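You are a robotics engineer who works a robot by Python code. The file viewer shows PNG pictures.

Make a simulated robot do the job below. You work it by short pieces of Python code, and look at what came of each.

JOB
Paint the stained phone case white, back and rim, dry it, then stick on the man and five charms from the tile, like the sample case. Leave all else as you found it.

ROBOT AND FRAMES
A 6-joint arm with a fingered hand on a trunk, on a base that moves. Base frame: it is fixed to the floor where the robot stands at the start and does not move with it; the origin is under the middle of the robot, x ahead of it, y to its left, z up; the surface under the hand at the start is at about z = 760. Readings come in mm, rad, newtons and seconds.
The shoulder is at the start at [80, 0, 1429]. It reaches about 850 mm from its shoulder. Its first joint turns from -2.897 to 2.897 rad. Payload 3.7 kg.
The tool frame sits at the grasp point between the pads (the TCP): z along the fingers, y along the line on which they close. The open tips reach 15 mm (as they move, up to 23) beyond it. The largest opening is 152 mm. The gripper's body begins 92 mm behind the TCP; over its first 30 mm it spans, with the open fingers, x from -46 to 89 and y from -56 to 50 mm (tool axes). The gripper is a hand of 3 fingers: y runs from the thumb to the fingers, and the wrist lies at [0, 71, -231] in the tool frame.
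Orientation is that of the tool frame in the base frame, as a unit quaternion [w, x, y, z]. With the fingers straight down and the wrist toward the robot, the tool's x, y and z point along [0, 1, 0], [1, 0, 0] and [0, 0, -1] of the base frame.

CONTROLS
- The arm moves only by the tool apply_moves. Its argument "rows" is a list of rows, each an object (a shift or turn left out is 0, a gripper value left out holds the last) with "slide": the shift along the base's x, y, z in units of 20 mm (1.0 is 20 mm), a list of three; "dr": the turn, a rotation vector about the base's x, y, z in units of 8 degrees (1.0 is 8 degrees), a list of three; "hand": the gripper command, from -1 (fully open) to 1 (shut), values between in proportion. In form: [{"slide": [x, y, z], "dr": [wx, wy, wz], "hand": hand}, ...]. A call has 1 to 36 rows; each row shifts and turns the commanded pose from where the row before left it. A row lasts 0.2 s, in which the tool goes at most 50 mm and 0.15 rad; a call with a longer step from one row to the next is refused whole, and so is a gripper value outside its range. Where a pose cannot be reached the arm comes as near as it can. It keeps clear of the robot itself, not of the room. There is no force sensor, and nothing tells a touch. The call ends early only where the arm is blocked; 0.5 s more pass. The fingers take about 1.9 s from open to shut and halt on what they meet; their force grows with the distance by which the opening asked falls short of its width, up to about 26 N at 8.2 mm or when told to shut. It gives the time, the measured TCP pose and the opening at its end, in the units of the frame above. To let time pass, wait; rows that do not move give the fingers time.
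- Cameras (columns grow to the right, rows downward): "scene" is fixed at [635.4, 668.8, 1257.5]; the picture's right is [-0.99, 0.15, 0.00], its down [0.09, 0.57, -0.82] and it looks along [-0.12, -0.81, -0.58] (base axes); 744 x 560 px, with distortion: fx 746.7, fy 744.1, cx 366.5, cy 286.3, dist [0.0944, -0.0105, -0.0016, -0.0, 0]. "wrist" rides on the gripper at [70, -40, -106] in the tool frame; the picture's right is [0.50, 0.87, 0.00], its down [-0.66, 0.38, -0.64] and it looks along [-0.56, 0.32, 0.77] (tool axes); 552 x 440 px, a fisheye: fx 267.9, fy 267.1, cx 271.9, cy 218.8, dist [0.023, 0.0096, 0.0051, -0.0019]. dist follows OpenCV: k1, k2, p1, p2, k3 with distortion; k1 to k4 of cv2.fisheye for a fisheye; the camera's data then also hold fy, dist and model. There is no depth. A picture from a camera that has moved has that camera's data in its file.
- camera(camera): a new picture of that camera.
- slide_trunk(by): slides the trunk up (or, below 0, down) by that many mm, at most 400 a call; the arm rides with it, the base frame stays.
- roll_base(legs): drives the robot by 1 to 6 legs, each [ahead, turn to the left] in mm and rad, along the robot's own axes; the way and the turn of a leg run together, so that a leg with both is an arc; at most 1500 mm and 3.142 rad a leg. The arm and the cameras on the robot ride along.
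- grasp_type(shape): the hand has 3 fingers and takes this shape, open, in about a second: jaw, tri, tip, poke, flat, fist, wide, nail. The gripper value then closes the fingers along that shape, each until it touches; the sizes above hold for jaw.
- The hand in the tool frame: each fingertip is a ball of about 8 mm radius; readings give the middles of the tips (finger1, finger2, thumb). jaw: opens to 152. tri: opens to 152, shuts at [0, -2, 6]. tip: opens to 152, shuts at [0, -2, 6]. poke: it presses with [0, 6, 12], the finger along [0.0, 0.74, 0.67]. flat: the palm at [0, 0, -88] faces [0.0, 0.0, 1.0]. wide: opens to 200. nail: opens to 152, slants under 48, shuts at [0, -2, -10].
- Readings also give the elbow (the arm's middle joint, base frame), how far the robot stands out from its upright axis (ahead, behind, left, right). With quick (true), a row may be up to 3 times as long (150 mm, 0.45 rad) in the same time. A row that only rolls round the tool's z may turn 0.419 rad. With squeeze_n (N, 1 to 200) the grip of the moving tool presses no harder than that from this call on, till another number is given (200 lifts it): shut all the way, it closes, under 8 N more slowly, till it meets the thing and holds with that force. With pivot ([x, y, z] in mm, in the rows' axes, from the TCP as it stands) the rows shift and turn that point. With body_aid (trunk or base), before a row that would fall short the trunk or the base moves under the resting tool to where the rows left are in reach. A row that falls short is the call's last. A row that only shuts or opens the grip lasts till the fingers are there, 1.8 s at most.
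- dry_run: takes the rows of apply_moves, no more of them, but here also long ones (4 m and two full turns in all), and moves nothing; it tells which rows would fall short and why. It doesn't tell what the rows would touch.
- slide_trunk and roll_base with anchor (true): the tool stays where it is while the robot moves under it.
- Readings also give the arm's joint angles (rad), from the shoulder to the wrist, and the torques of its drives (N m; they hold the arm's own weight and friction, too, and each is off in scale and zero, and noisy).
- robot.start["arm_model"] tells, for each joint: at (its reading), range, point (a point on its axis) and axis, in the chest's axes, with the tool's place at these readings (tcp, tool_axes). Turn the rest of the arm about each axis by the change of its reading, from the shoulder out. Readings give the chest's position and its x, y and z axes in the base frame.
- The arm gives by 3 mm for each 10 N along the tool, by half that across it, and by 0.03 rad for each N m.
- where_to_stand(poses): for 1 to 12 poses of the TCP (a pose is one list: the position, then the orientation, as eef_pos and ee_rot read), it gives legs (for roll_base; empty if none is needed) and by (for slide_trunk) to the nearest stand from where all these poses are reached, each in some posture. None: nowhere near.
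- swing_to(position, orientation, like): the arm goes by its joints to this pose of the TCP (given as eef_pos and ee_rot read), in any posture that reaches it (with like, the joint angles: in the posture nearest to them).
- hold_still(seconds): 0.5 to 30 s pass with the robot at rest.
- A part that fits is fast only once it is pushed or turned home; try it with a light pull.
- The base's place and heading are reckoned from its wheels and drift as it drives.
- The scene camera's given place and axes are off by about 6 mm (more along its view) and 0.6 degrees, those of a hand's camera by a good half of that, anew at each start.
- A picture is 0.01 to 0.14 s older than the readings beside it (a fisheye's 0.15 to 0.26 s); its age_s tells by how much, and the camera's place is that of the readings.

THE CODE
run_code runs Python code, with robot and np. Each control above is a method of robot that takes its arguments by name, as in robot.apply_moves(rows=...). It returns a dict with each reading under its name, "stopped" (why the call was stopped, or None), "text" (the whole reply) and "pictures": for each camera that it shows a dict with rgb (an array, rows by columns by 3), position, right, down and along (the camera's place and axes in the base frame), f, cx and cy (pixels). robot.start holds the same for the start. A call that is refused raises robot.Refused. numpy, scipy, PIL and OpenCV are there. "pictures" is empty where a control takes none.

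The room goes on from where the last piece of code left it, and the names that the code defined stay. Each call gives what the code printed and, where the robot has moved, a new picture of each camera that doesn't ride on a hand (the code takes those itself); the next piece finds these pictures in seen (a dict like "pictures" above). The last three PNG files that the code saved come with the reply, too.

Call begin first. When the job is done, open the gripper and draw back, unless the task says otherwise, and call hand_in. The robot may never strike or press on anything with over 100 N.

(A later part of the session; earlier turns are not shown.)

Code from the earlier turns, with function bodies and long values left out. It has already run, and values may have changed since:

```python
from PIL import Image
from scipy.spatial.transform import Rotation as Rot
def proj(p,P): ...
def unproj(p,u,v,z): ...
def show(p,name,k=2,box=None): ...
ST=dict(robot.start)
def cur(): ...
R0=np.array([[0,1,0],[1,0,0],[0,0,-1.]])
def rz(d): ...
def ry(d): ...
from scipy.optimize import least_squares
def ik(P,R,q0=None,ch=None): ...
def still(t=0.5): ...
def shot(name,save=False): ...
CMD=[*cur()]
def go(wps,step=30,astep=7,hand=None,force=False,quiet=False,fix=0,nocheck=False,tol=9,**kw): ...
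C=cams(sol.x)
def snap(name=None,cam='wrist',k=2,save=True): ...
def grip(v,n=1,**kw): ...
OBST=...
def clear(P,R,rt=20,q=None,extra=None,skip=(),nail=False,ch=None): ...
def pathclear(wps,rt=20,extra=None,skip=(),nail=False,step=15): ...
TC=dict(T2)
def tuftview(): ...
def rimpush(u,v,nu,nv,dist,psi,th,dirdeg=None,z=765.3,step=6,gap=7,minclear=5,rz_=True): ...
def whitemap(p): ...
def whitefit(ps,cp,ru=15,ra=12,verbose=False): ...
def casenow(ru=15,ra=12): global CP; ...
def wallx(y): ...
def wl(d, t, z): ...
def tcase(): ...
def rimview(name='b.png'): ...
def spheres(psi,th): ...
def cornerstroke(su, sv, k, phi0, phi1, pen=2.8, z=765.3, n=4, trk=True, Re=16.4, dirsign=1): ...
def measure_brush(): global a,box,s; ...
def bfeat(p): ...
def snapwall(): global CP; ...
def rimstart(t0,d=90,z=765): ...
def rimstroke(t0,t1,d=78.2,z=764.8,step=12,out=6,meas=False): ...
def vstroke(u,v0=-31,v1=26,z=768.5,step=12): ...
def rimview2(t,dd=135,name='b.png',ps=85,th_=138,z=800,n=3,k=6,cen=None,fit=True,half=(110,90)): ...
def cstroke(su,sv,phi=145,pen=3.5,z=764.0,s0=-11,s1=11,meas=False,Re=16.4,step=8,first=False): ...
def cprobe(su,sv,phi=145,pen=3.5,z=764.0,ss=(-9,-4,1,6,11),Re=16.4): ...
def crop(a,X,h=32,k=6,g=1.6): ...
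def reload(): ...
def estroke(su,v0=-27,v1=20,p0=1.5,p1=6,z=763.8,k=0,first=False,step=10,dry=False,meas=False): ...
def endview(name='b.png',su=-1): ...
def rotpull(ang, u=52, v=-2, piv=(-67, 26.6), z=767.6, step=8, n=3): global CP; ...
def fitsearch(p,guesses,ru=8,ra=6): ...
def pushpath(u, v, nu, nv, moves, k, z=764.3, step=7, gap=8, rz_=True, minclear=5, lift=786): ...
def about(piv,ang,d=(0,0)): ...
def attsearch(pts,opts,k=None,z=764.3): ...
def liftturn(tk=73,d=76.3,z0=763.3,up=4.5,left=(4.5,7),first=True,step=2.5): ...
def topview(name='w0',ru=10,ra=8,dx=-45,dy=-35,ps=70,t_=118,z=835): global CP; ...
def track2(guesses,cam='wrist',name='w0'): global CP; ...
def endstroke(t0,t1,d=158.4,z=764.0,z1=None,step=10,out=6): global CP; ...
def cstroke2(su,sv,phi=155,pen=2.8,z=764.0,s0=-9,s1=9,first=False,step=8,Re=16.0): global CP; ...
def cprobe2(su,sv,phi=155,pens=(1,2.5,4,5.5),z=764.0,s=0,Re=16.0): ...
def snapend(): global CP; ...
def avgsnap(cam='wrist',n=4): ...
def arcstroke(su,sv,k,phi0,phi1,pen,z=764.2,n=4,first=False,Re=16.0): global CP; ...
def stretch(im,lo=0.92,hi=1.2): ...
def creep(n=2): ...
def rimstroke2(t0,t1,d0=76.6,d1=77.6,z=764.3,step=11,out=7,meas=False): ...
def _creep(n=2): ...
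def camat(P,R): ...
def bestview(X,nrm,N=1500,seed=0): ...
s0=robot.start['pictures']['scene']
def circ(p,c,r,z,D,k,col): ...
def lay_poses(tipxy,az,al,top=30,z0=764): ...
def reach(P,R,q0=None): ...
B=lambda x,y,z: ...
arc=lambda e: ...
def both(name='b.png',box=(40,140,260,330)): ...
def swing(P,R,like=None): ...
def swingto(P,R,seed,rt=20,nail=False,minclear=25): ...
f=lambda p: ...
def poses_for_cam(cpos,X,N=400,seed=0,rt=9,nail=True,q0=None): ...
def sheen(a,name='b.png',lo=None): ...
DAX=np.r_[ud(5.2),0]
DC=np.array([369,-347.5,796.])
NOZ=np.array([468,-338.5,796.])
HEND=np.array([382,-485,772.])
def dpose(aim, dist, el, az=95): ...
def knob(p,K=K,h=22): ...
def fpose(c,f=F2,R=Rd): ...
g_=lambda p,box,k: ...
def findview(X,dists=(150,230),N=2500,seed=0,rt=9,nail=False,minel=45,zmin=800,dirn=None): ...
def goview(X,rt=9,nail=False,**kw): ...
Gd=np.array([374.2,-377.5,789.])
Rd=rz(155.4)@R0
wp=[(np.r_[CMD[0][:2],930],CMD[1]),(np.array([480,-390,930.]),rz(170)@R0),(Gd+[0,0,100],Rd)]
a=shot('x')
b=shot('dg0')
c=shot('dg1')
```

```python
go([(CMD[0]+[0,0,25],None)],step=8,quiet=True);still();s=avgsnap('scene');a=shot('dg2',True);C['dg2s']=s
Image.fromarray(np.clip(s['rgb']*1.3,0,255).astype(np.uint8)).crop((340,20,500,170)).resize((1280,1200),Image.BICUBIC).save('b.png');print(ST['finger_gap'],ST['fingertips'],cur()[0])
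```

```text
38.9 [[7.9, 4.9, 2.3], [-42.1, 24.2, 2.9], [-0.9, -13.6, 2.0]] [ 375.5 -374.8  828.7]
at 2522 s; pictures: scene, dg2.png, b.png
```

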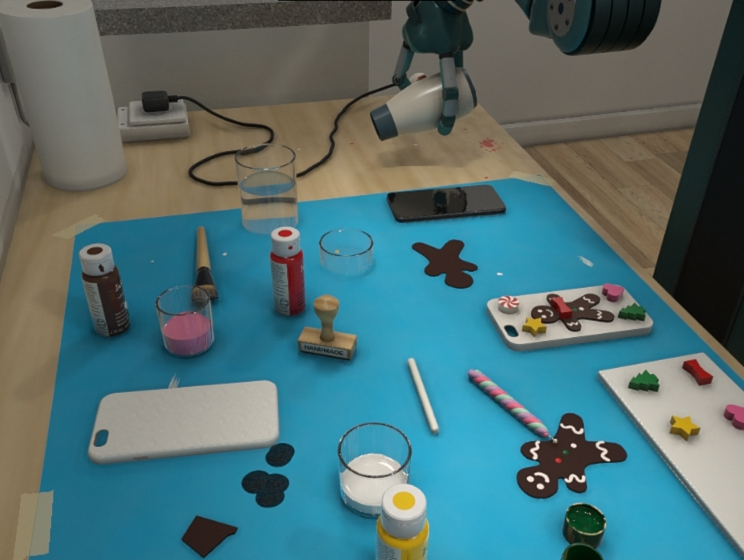

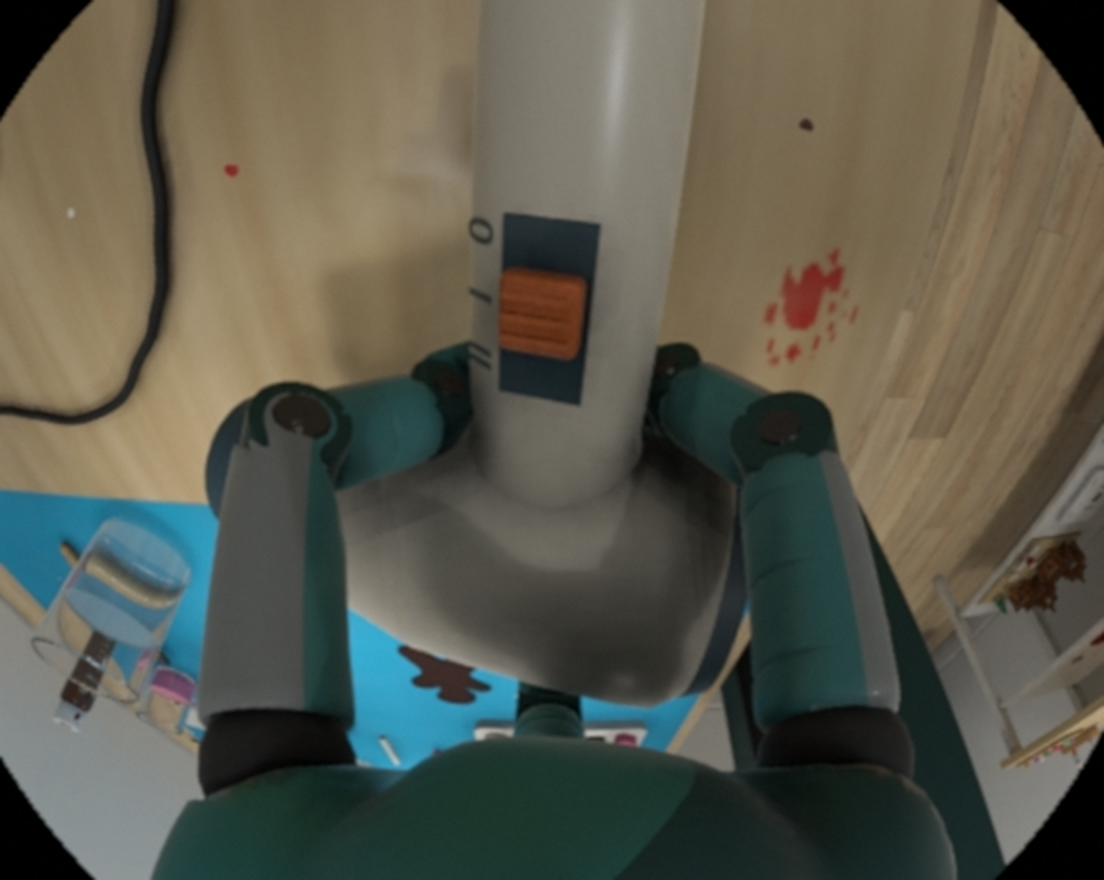

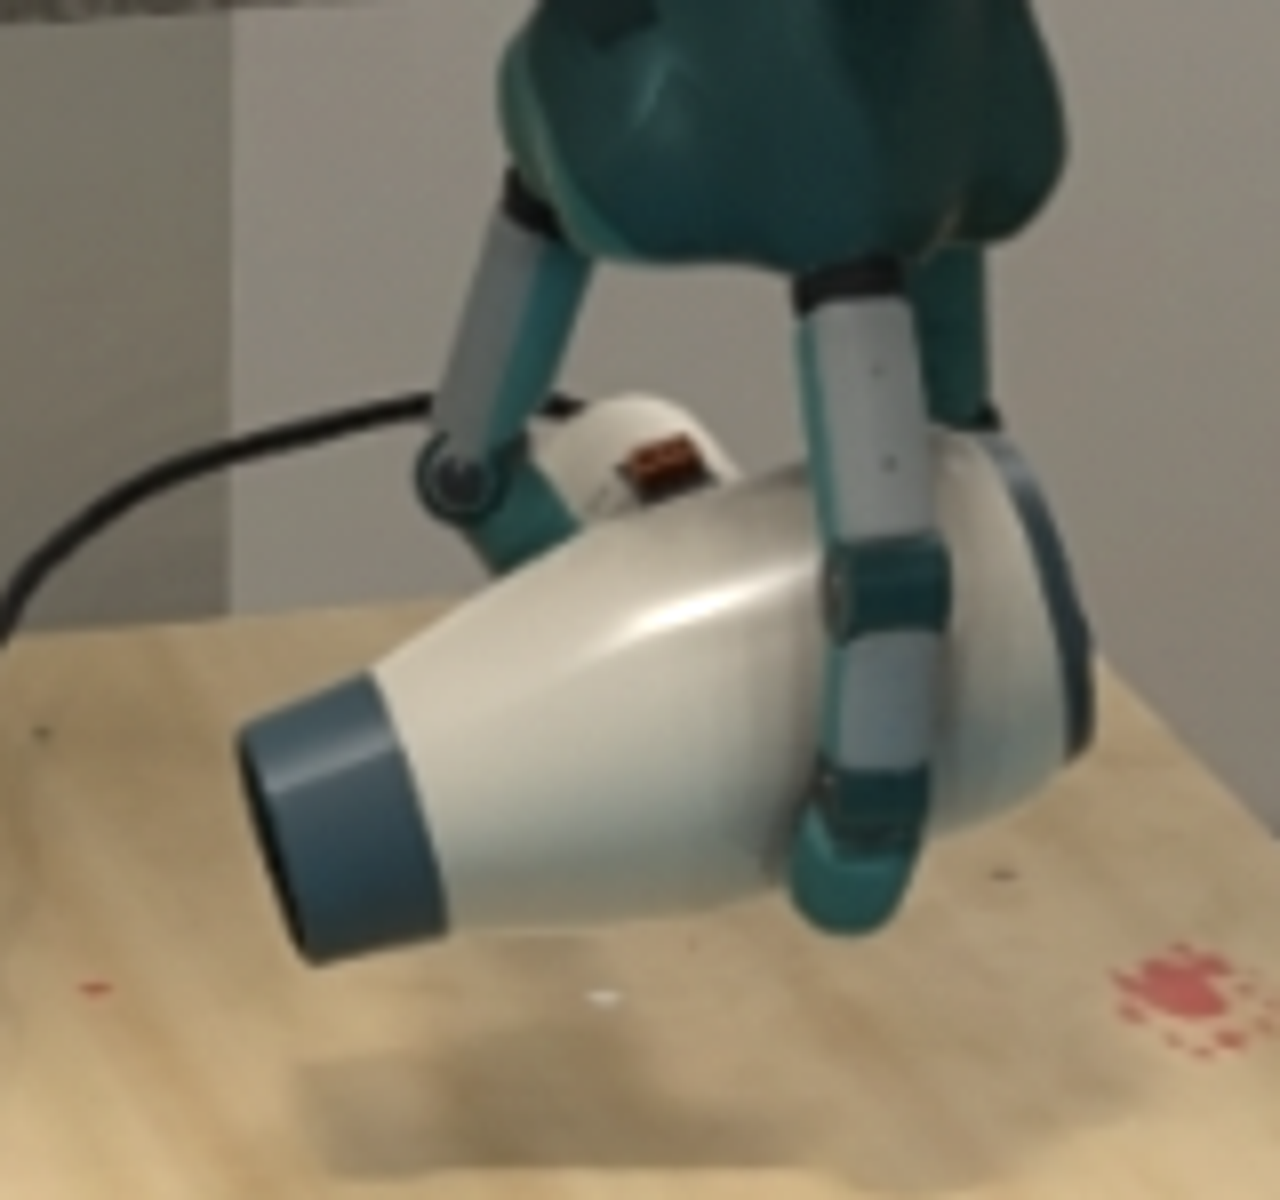

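```python
for i in range(3): still(1.0);print(ST['finger_gap'],ST['fingertips'])
s=avgsnap('scene');a=shot('dg3',True)
Image.fromarray(np.clip(s['rgb']*1.3,0,255).astype(np.uint8)).crop((340,20,500,170)).resize((1280,1200),Image.BICUBIC).save('b.png')
show(C['d7'],'o.png')
```

```text
32.6 [[6.0, 3.7, 2.1], [-40.4, 23.8, 2.9], [-0.2, -13.8, 4.6]]
32.8 [[6.0, 3.7, 2.1], [-42.4, 23.6, 2.9], [-0.2, -13.8, 4.6]]
33.2 [[6.0, 3.7, 2.1], [-42.4, 23.6, 2.9], [-0.4, -13.1, 3.6]]
at 2526 s; pictures: scene, dg3.png, b.png, o.png
```

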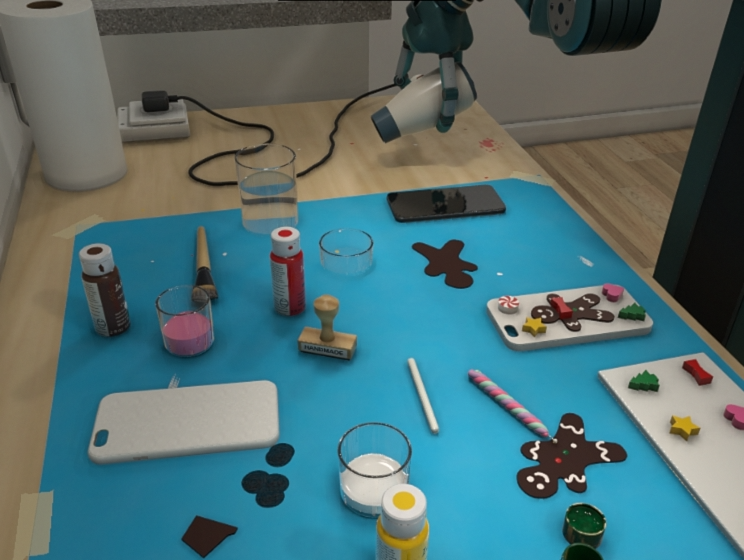

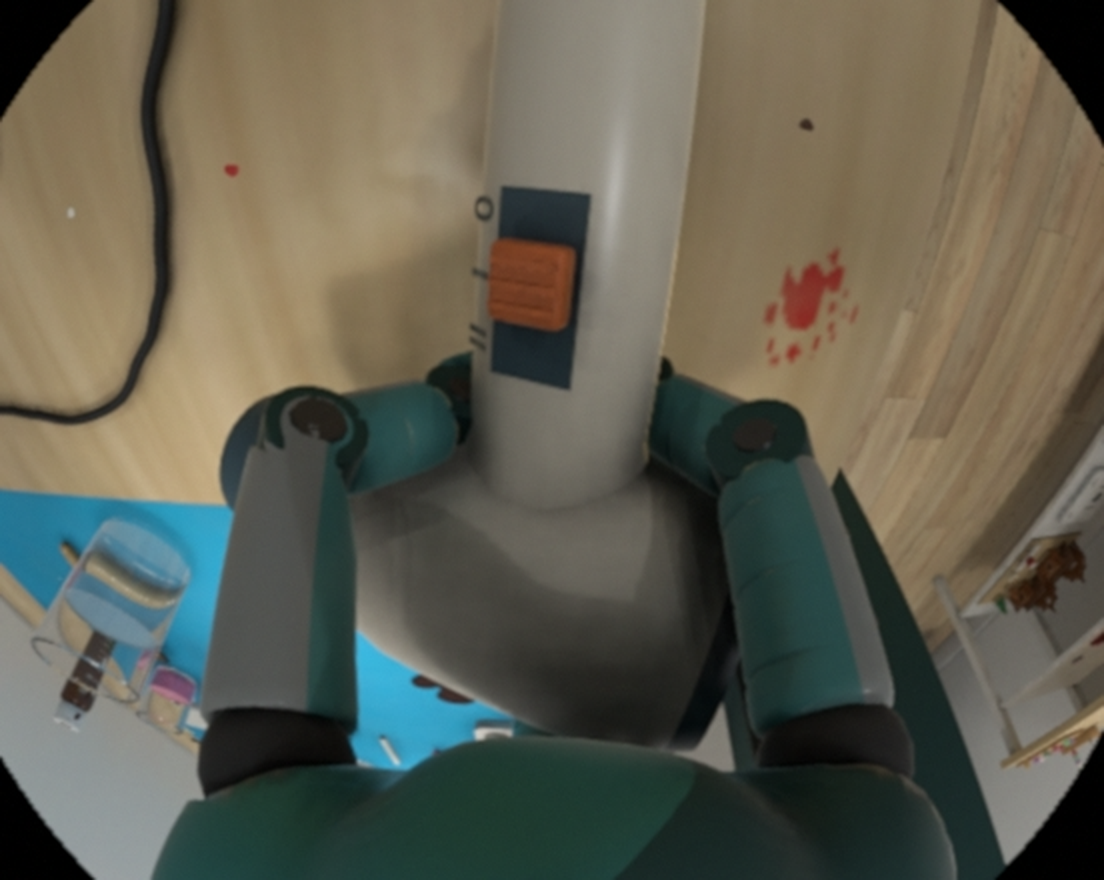

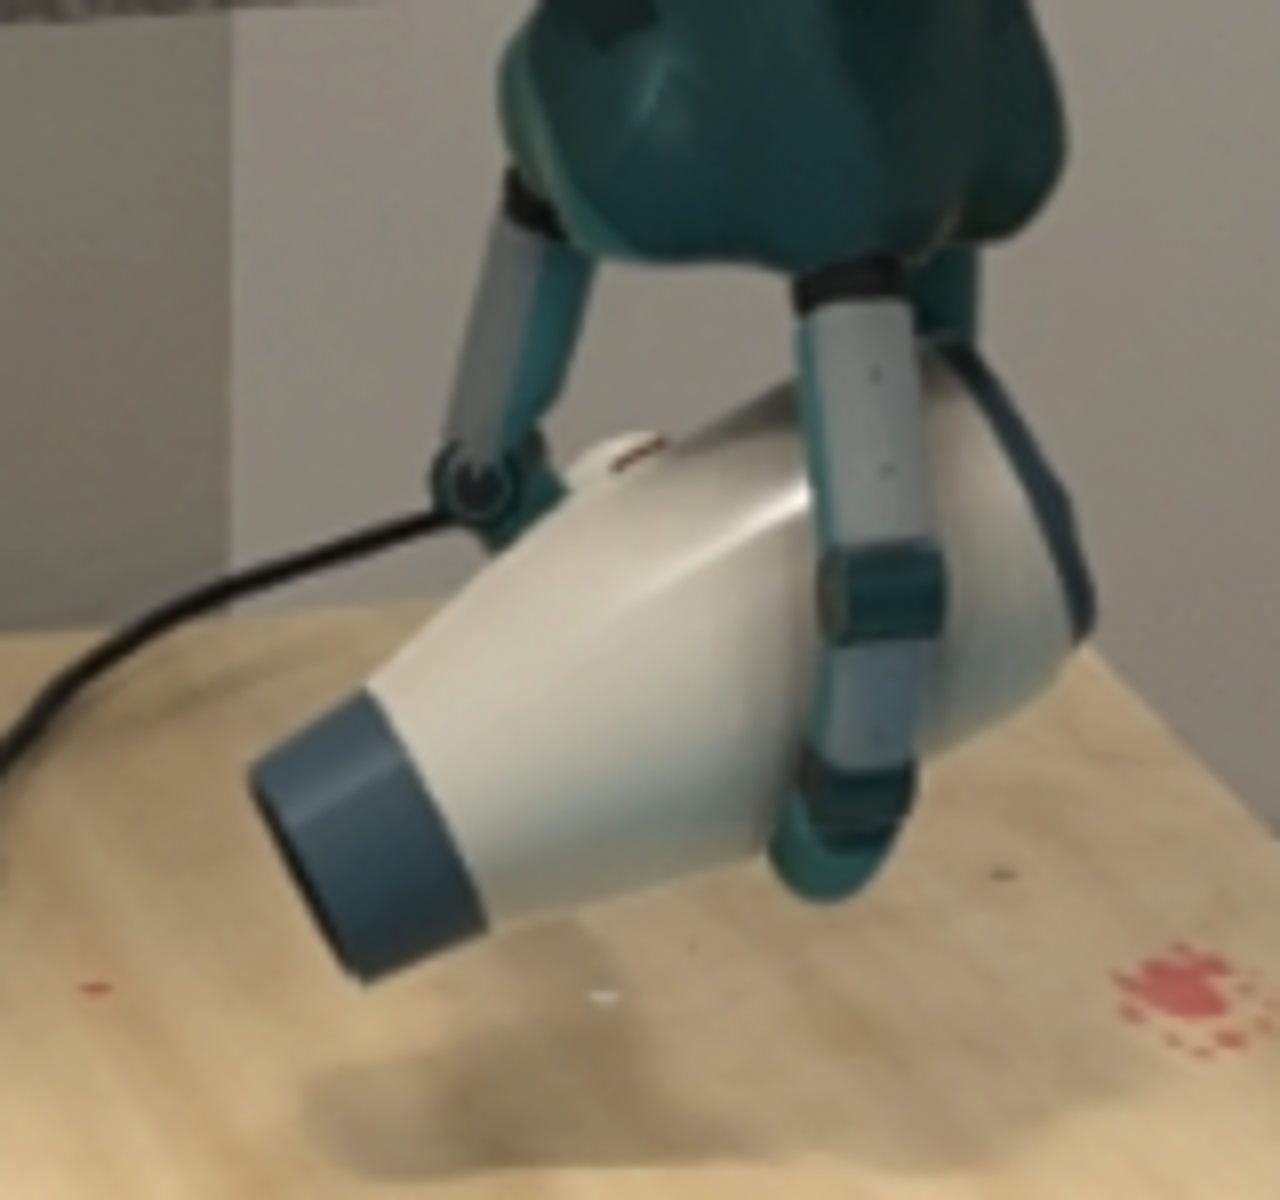

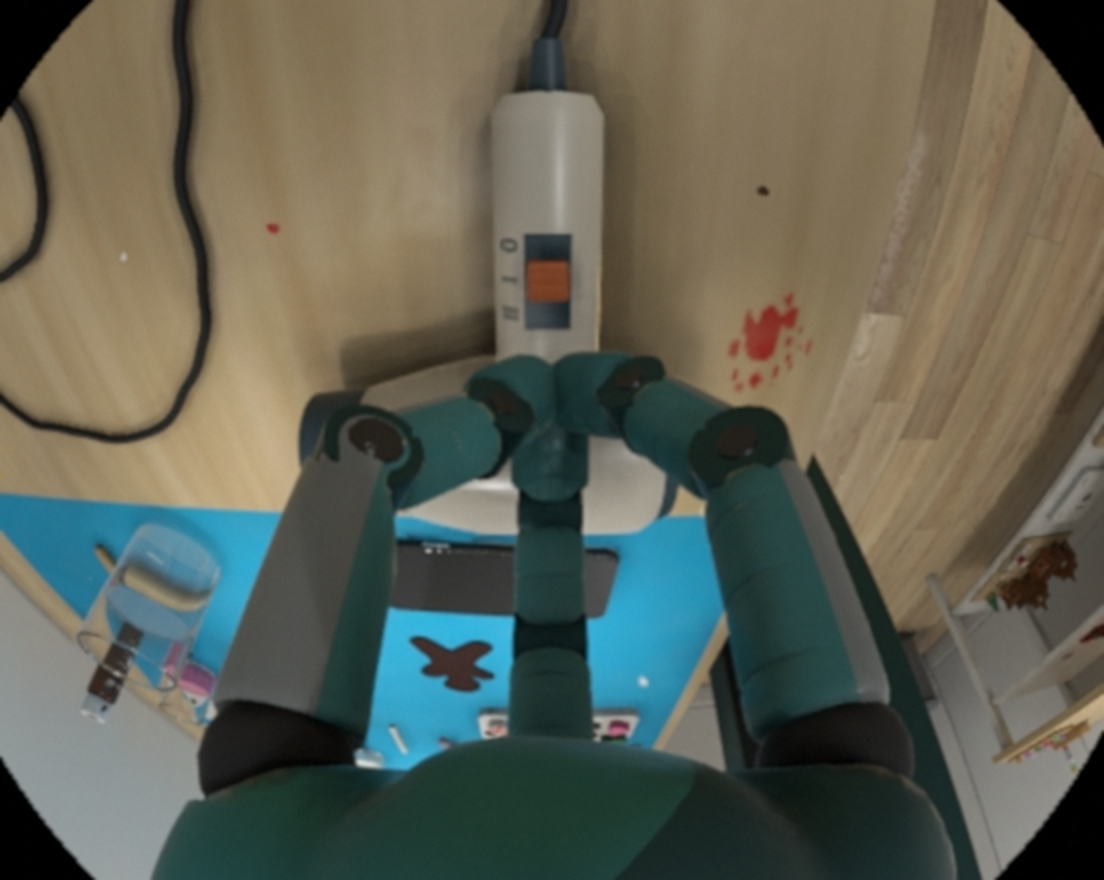

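```python
px=lambda x,y:(x/2-.25,y/2-.25)
tr0=np.array([unproj(C['d7'],*px(x,y),z) for x,y,z in [(525,234,797),(571,234,797),(570,328,801.5),(526,328,801.5)]]);print(tr0)
REAR=np.array([323,-352,796.]);obsw=np.array([px(*p) for p in [(502,186),(591,194),(570,390),(491,372)]])
offs=np.array([355+133/7-.5,95+342/7-.5])-proj(s,NOZ);print(offs)
obss=np.array([(340+305/8-.5,20+878/8-.5),(340+1020/8-.5,20+490/8-.5)])-offs
def TR(x): 
    R=Rot.from_rotvec(x[3:]).as_matrix();return (lambda X:(np.asarray(X)-DC)@R.T+DC+x[:3]),R
def res(x):
    f_,_=TR(x);return np.r_[(proj(a,f_(tr0))-obsw).ravel(),(proj(s,f_(np.array([NOZ,REAR])))-obss).ravel()]
r=least_squares(res,[0,0,60,0,0.4,0]);print(r.x[:3],np.degrees(r.x[3:]),r.fun.round(1))
fD,RD=TR(r.x);P_,R_=cur();tl=lambda X:R_.T@(fD(X)-P_)
DT={'noz':tl(NOZ),'rear':tl(REAR),'hend':tl(HEND),'dc':tl(DC)};DTR=R_.T@RD;print(DT,'axis now',RD@DAX)
DEX=np.array([list(tl(DC+DAX*t))+[r_] for t,r_ in [(-25,42),(20,40),(60,32),(85,25)]]+[list(tl(DC+(HEND-DC)*t))+[20] for t in [0.45,0.65,0.85,1.0]])
def dpose(aim,dist,el,az=95):
    Q=rz(az)@ry(el)@rz(-5.2);R=Q@DTR.T;noz=np.asarray(aim,float)-Q@DAX*dist;P=noz-R@DT['noz']
    return P,R
for aim,az in [((715,165,770),97),((775,165,770),75),((660,165,770),120)]:
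    P,R=dpose(aim,135,60,az);q,e=ik(P,R,[-0.3,0.3,0,1.5,0.3,-1.3,2]);print(round(e,1),q.round(2),P.round(),(P+R@DT['hend']).round(),(P+R@DT['noz']).round(),clear(P,R,30,q,DEX))
```

```text
[[ 386.18 -435.76  797.  ]
 [ 371.99 -437.11  797.  ]
 [ 368.85 -405.96  801.5 ]
 [ 383.37 -404.58  801.5 ]]
[-0.3   0.98]
[ 4.06 -2.09 62.02] [-0.62 24.84 -0.53] [ 0.  -0.4 -0.7  0.4  0.1  0.6  0.8 -0.7 -0.8 -0.1  0.3 -0.4]
{'noz': array([-66.79, -65.49,  12.6 ]), 'rear': array([ -0.62,  48.77, -48.83]), 'hend': array([102.89, -46.1 ,  -3.74]), 'dc': array([-21.81,  12.61, -29.34])} axis now [ 0.9   0.08 -0.42]
0.0 [-0.25  0.51  0.    1.48 -0.02 -1.65  2.09] [757.  36. 949.] [869.  45. 961.] [723.  98. 887.] (np.float64(46.3), 'wall', 29)
0.0 [-0.25  0.64  0.    1.24 -0.14 -1.57  2.45] [766.  29. 949.] [873.  -4. 961.] [758. 100. 887.] (np.float64(45.8), 'wall', 5)
0.0 [-0.27  0.42  0.    1.64  0.11 -1.73  1.75] [749.  62. 949.] [848. 115. 961.] [694. 107. 887.] (np.float64(59.1), 'wall', 29)
at 2526 s; pictures: none, as the robot has not moved
```

```python
def hpose(H,az,el):
    Q=rz(az)@ry(el)@rz(-5.2);R=Q@DTR.T;return np.asarray(H,float)-R@DT['hend'],R
OB2={k:OBST.pop(k) for k in ['dryer','nozzle']}
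DW=[hpose((420,-485,960),5,25),hpose((600,-450,1010),15,25),hpose((730,-370,1040),40,25),hpose((830,-220,1050),70,25),hpose((865,-80,1030),85,35),dpose((715,165,770),170,55,97)]
PD0=CMD[0].copy(),CMD[1].copy()
print(pathclear(DW,30,DEX)[:2])
for w in DW: print(w[0].round(),reach(*w,[0.5,0.3,0,1.5,0.3,-1.5,2.1]),clear(*w,30,None,DEX))
```

```text
((np.float64(46.2), 'wall', 29, array([761.,   1., 966.])), np.float64(0.0))
[ 420. -372.  953.] (np.float64(0.0), [1.97, 0.53, -1.68, 2.44]) (np.float64(163.7), 'water', 25)
[ 581. -339. 1003.] (np.float64(0.0), [1.86, 0.4, -1.69, 2.64]) (np.float64(132.9), 'water', 25)
[ 666. -278. 1033.] (np.float64(0.0), [1.74, 0.54, -1.78, 2.49]) (np.float64(76.2), 'towel', 29)
[ 728. -172. 1043.] (np.float64(0.0), [1.64, 0.69, -1.89, 2.28]) (np.float64(79.4), 'towel', 29)
[ 754.  -62. 1022.] (np.float64(0.0), [1.65, 0.49, -1.89, 2.2]) (np.float64(66.0), 'wall', 29)
[761.   1. 966.] (np.float64(0.0), [1.55, 0.11, -1.73, 2.02]) (np.float64(46.2), 'wall', 29)
at 2526 s; pictures: none, as the robot has not moved
```

```python
ims=[]
for w in DW[:3]:
    go([w],step=18,astep=4,quiet=True);still();s=snap(cam='scene');ims.append(s['rgb'][:380,:520]);print(ST['t'],ST['finger_gap'],ST['fingertips'])
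a=snap('w0');Image.fromarray(np.hstack(ims)).resize((1950,475),Image.BICUBIC).save('b.png')
```

```text
2528.3 33.7 [[6.0, 3.7, 2.1], [-42.4, 23.6, 2.9], [-0.1, -12.3, 3.5]]
2531.4 33.7 [[5.4, 3.3, 2.3], [-42.4, 23.6, 2.9], [-0.1, -12.3, 3.5]]
2534.6 34.5 [[5.4, 3.3, 2.3], [-43.3, 24.2, 3.0], [0.1, -11.6, 3.6]]
at 2535 s; pictures: scene, w0.png, b.png
```

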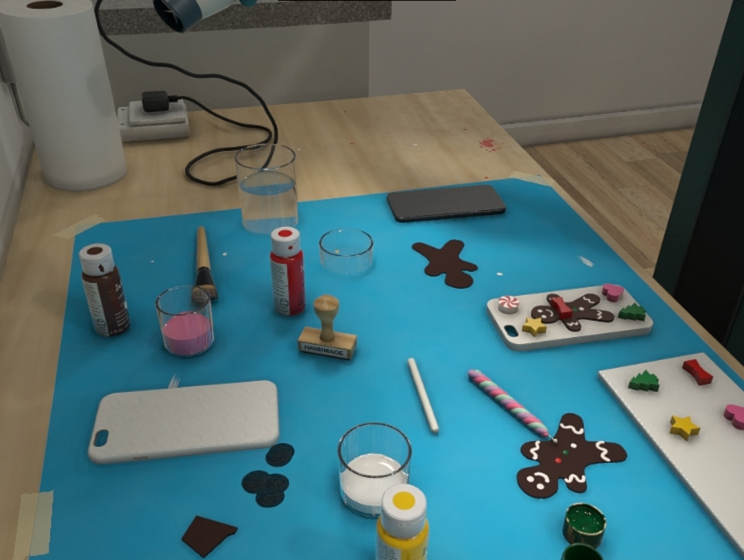

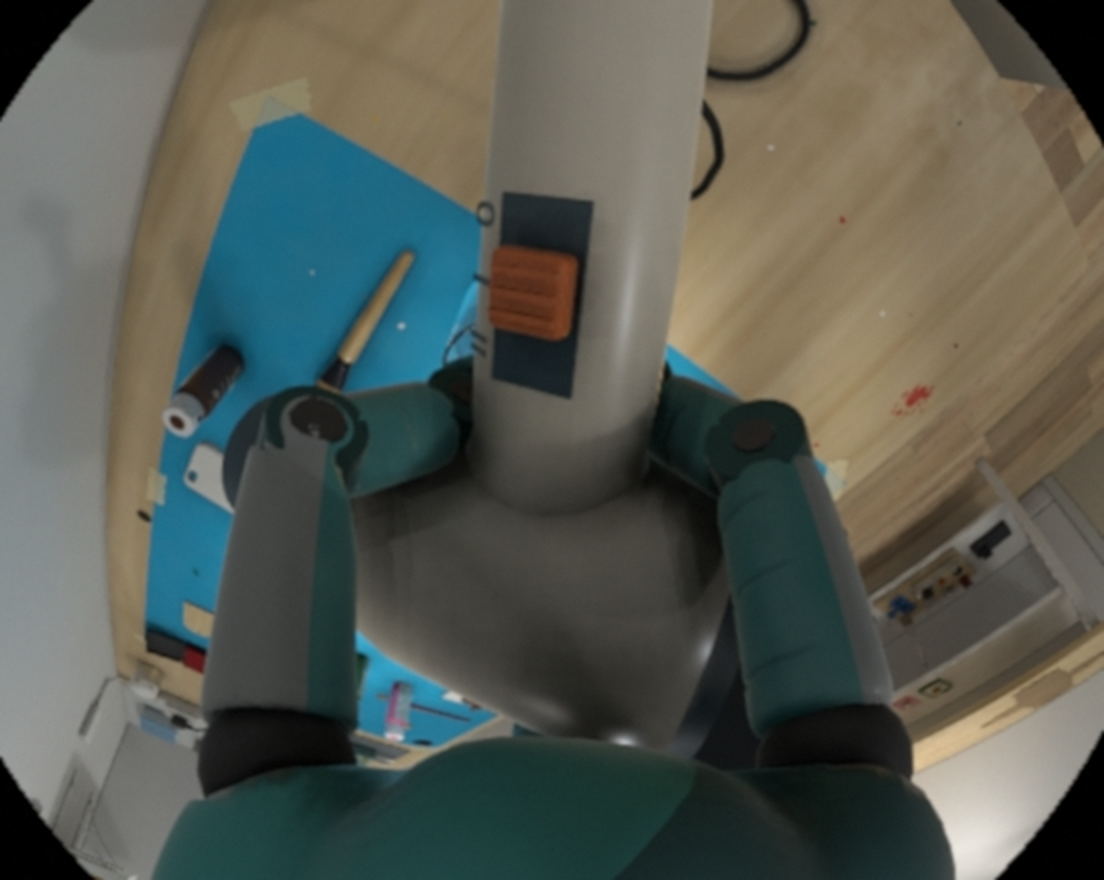

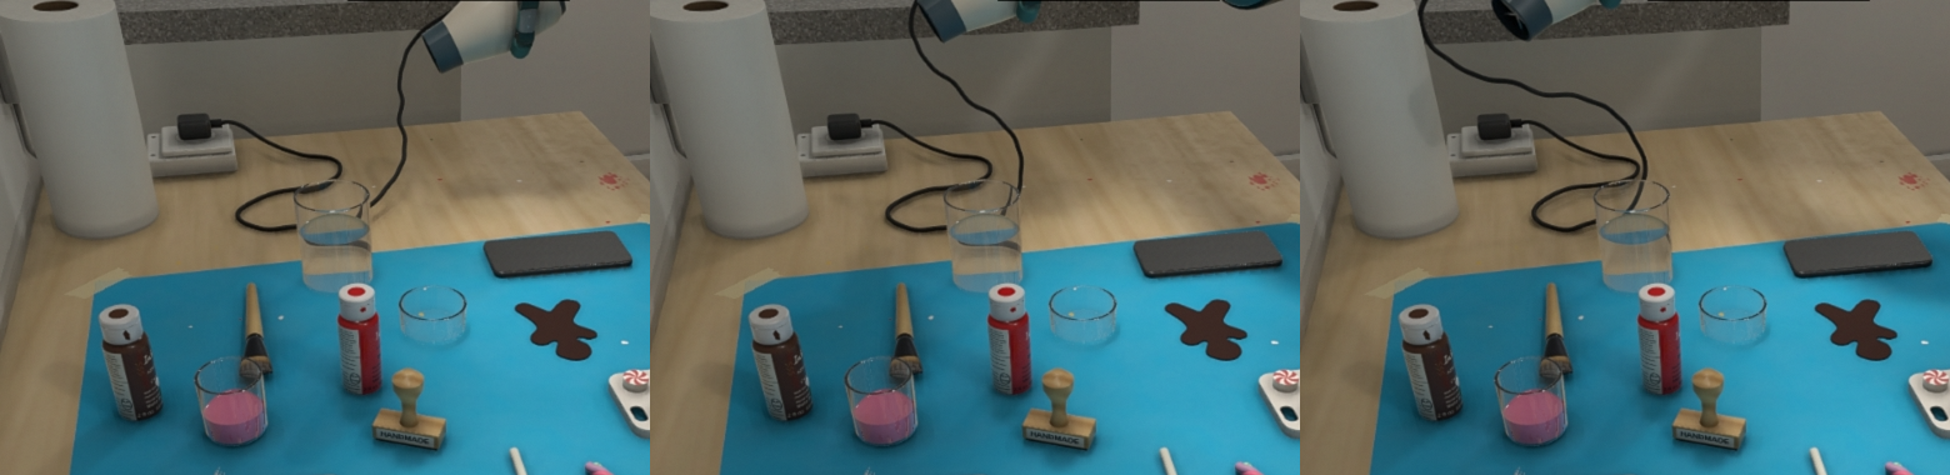

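```python
ims=[]
for w in [hpose((790,-280,1050),55,25),DW[3],DW[4]]:
    go([w],step=14,astep=3,quiet=True);still();s=snap(cam='scene');ims.append(s['rgb'][:380,:420]);print(ST['t'],ST['finger_gap'],ST['fingertips'])
a=snap('w0');Image.fromarray(np.hstack(ims)).resize((1953,589),Image.BICUBIC).save('b.png')
```

```text
2536.8 35.3 [[4.7, 2.8, 1.2], [-43.3, 24.2, 3.0], [0.1, -11.6, 3.6]]
2538.9 35.2 [[4.7, 2.8, 1.2], [-43.3, 24.2, 3.0], [-0.2, -11.7, 2.6]]
2541.8 35.2 [[4.7, 2.8, 1.2], [-43.3, 24.2, 3.0], [-0.2, -11.7, 2.6]]
at 2542 s; pictures: scene, w0.png, b.png
```

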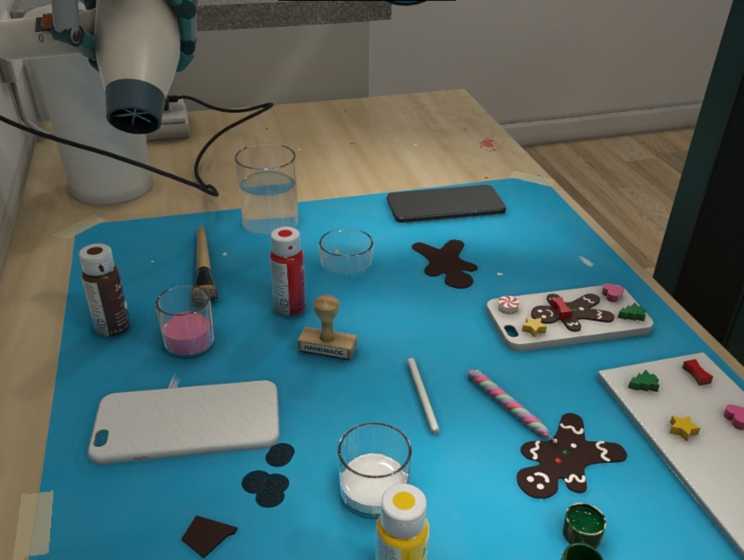

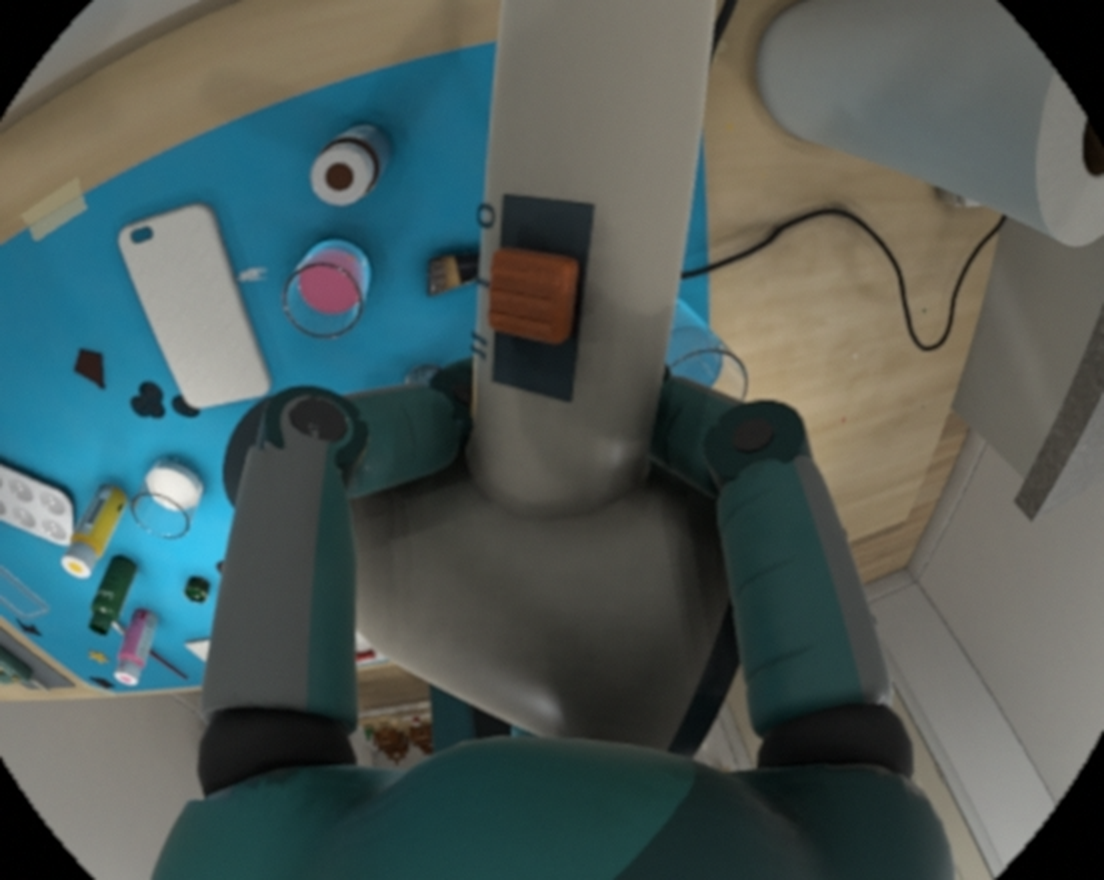

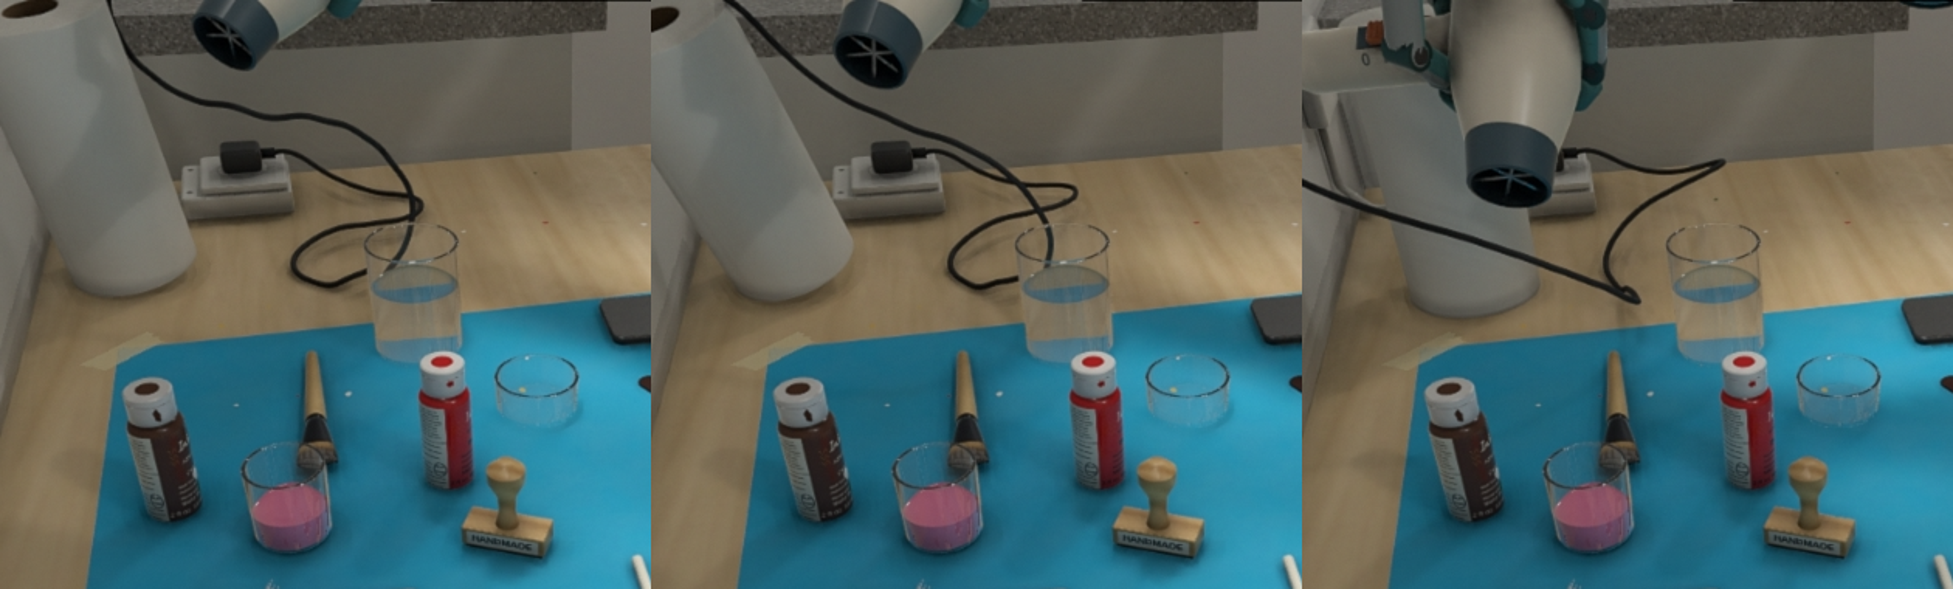

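```python
print(unproj(s0 if 'rgb' in s0 and 'dist' in s0 else C['s0'],83,189,759.5),unproj(s,108,202,759.5))
ims=[]
for w in [dpose((715,165,770),230,48,90),dpose((715,165,770),180,55,90),dpose((715,165,770),140,60,90)]:
    print((w[0]+w[1]@DT['hend']).round())
    go([w],step=10,astep=3,quiet=True);still();s=snap(cam='scene');ims.append(s['rgb'][:480,:420]);print(ST['t'],ST['finger_gap'],ST['fingertips'])
a=snap('w0');Image.fromarray(np.hstack(ims)).resize((1953,744),Image.BICUBIC).save('b.png')
```

```text
[ 883.42 -320.08  759.5 ] [ 839.06 -269.75  759.5 ]
[853. -73. 998.]
2543.8 34.6 [[4.7, 2.8, 1.2], [-43.3, 24.2, 3.0], [-0.2, -11.7, 2.6]]
[853. -15. 985.]
2546.1 34.6 [[4.7, 2.8, 1.2], [-43.3, 24.2, 3.0], [-0.2, -11.7, 2.6]]
[853.  25. 965.]
2548.1 35.0 [[5.0, 2.6, 1.7], [-43.3, 24.2, 3.0], [-0.2, -11.7, 2.6]]
at 2548 s; pictures: scene, w0.png, b.png
```

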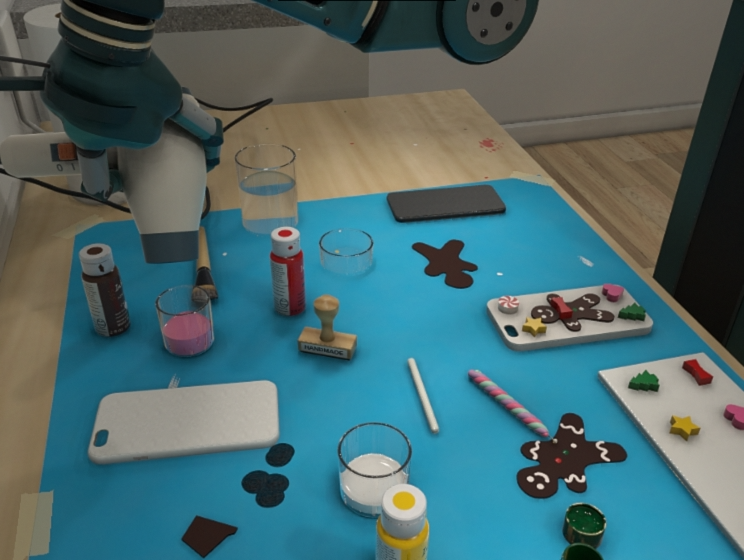

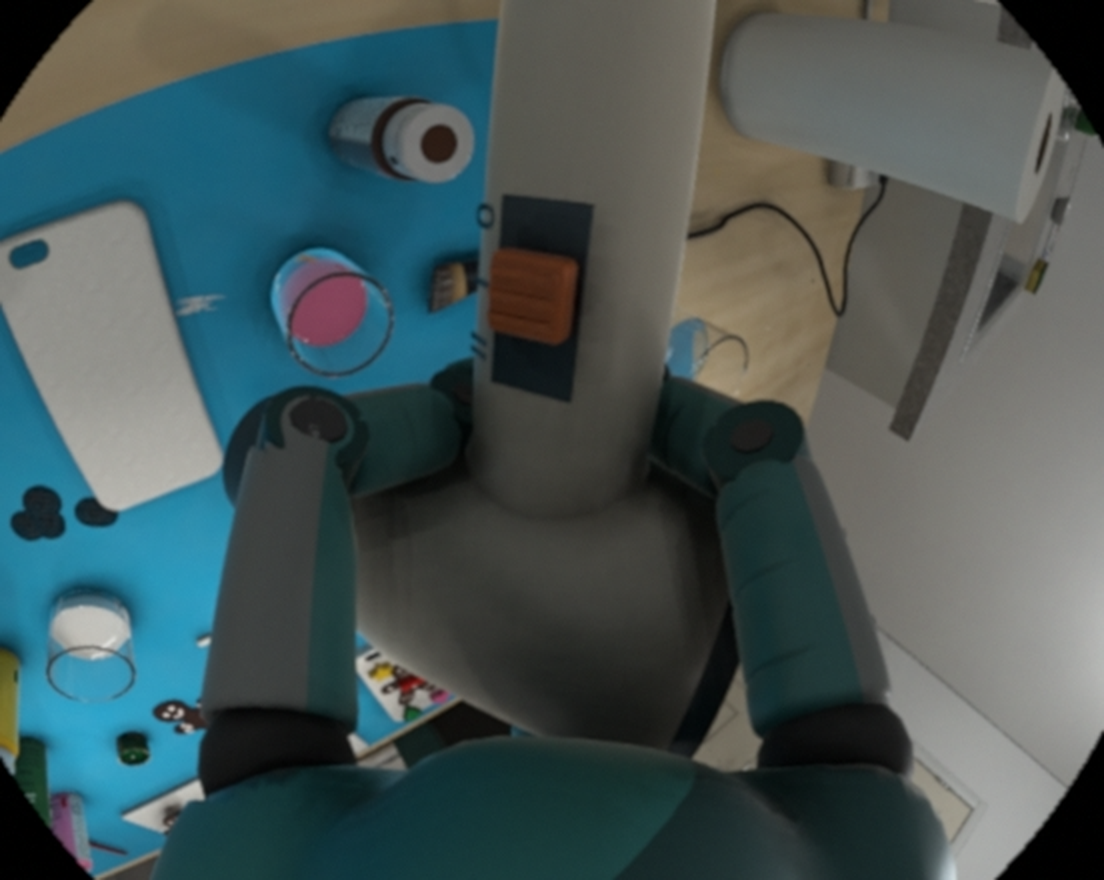

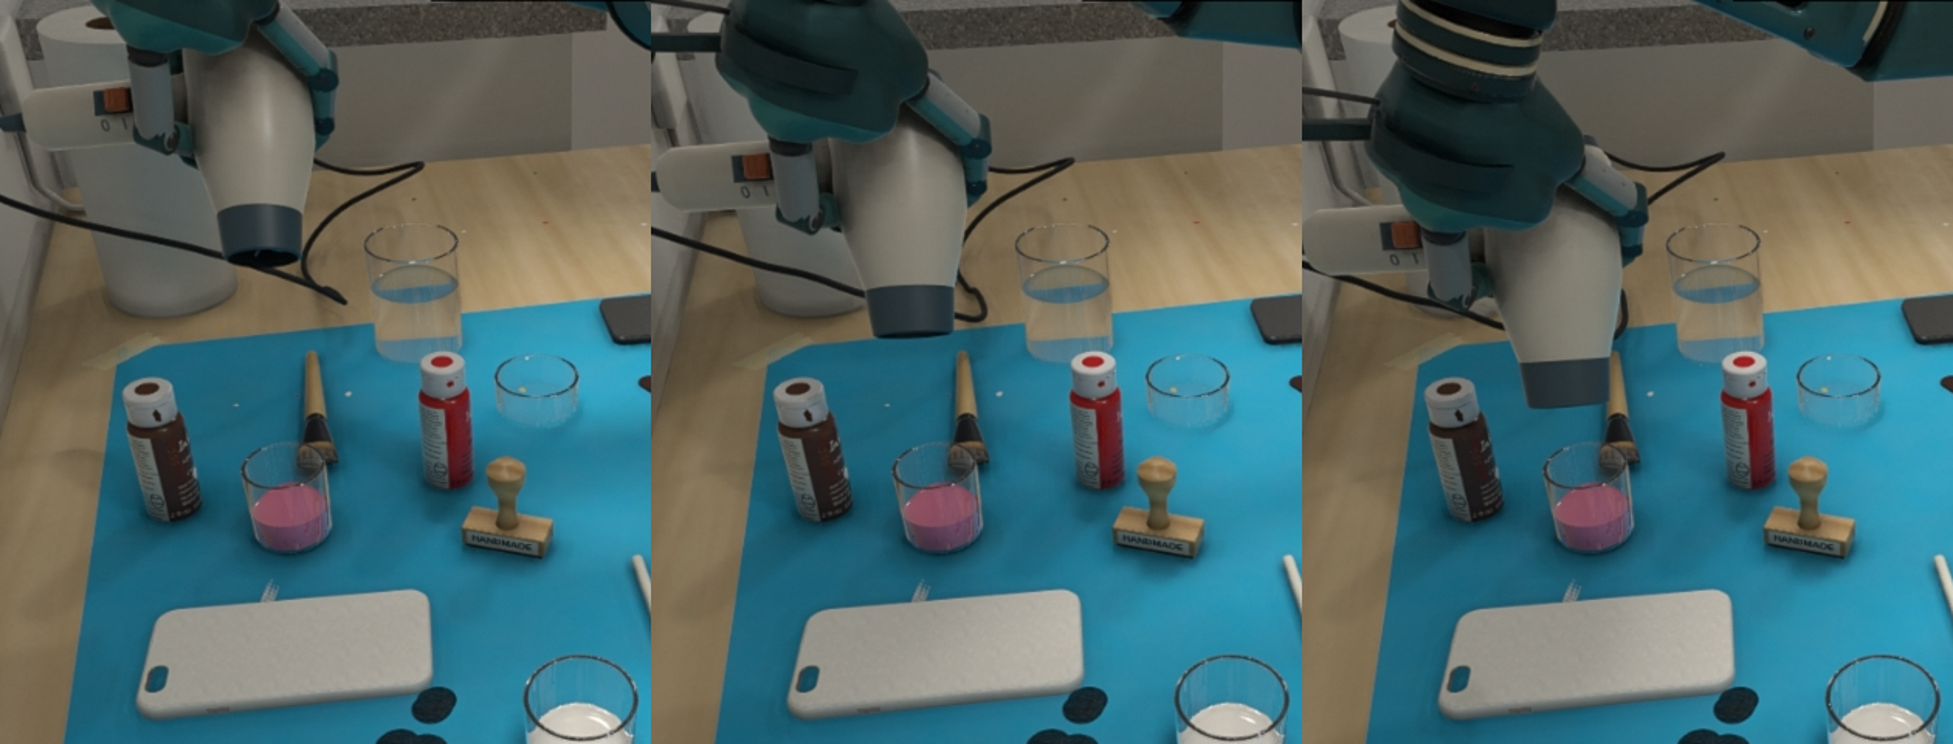

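```python
ims=[sheen(avgsnap(n=4))];still(10);ims.append(sheen(avgsnap(n=4)))
w=dpose((770,165,770),140,60,72);print((w[0]+w[1]@DT['hend']).round());go([w],step=8,astep=3,quiet=True);still(10)
go([dpose((715,165,770),140,60,90)],step=8,astep=3,quiet=True);still();ims.append(sheen(avgsnap(n=4)))
Image.fromarray(np.hstack(ims)).save('b.png');print(ST['finger_gap'])
```

```text
[858. -11. 965.]
35.0
at 2572 s; pictures: scene, b.png
```

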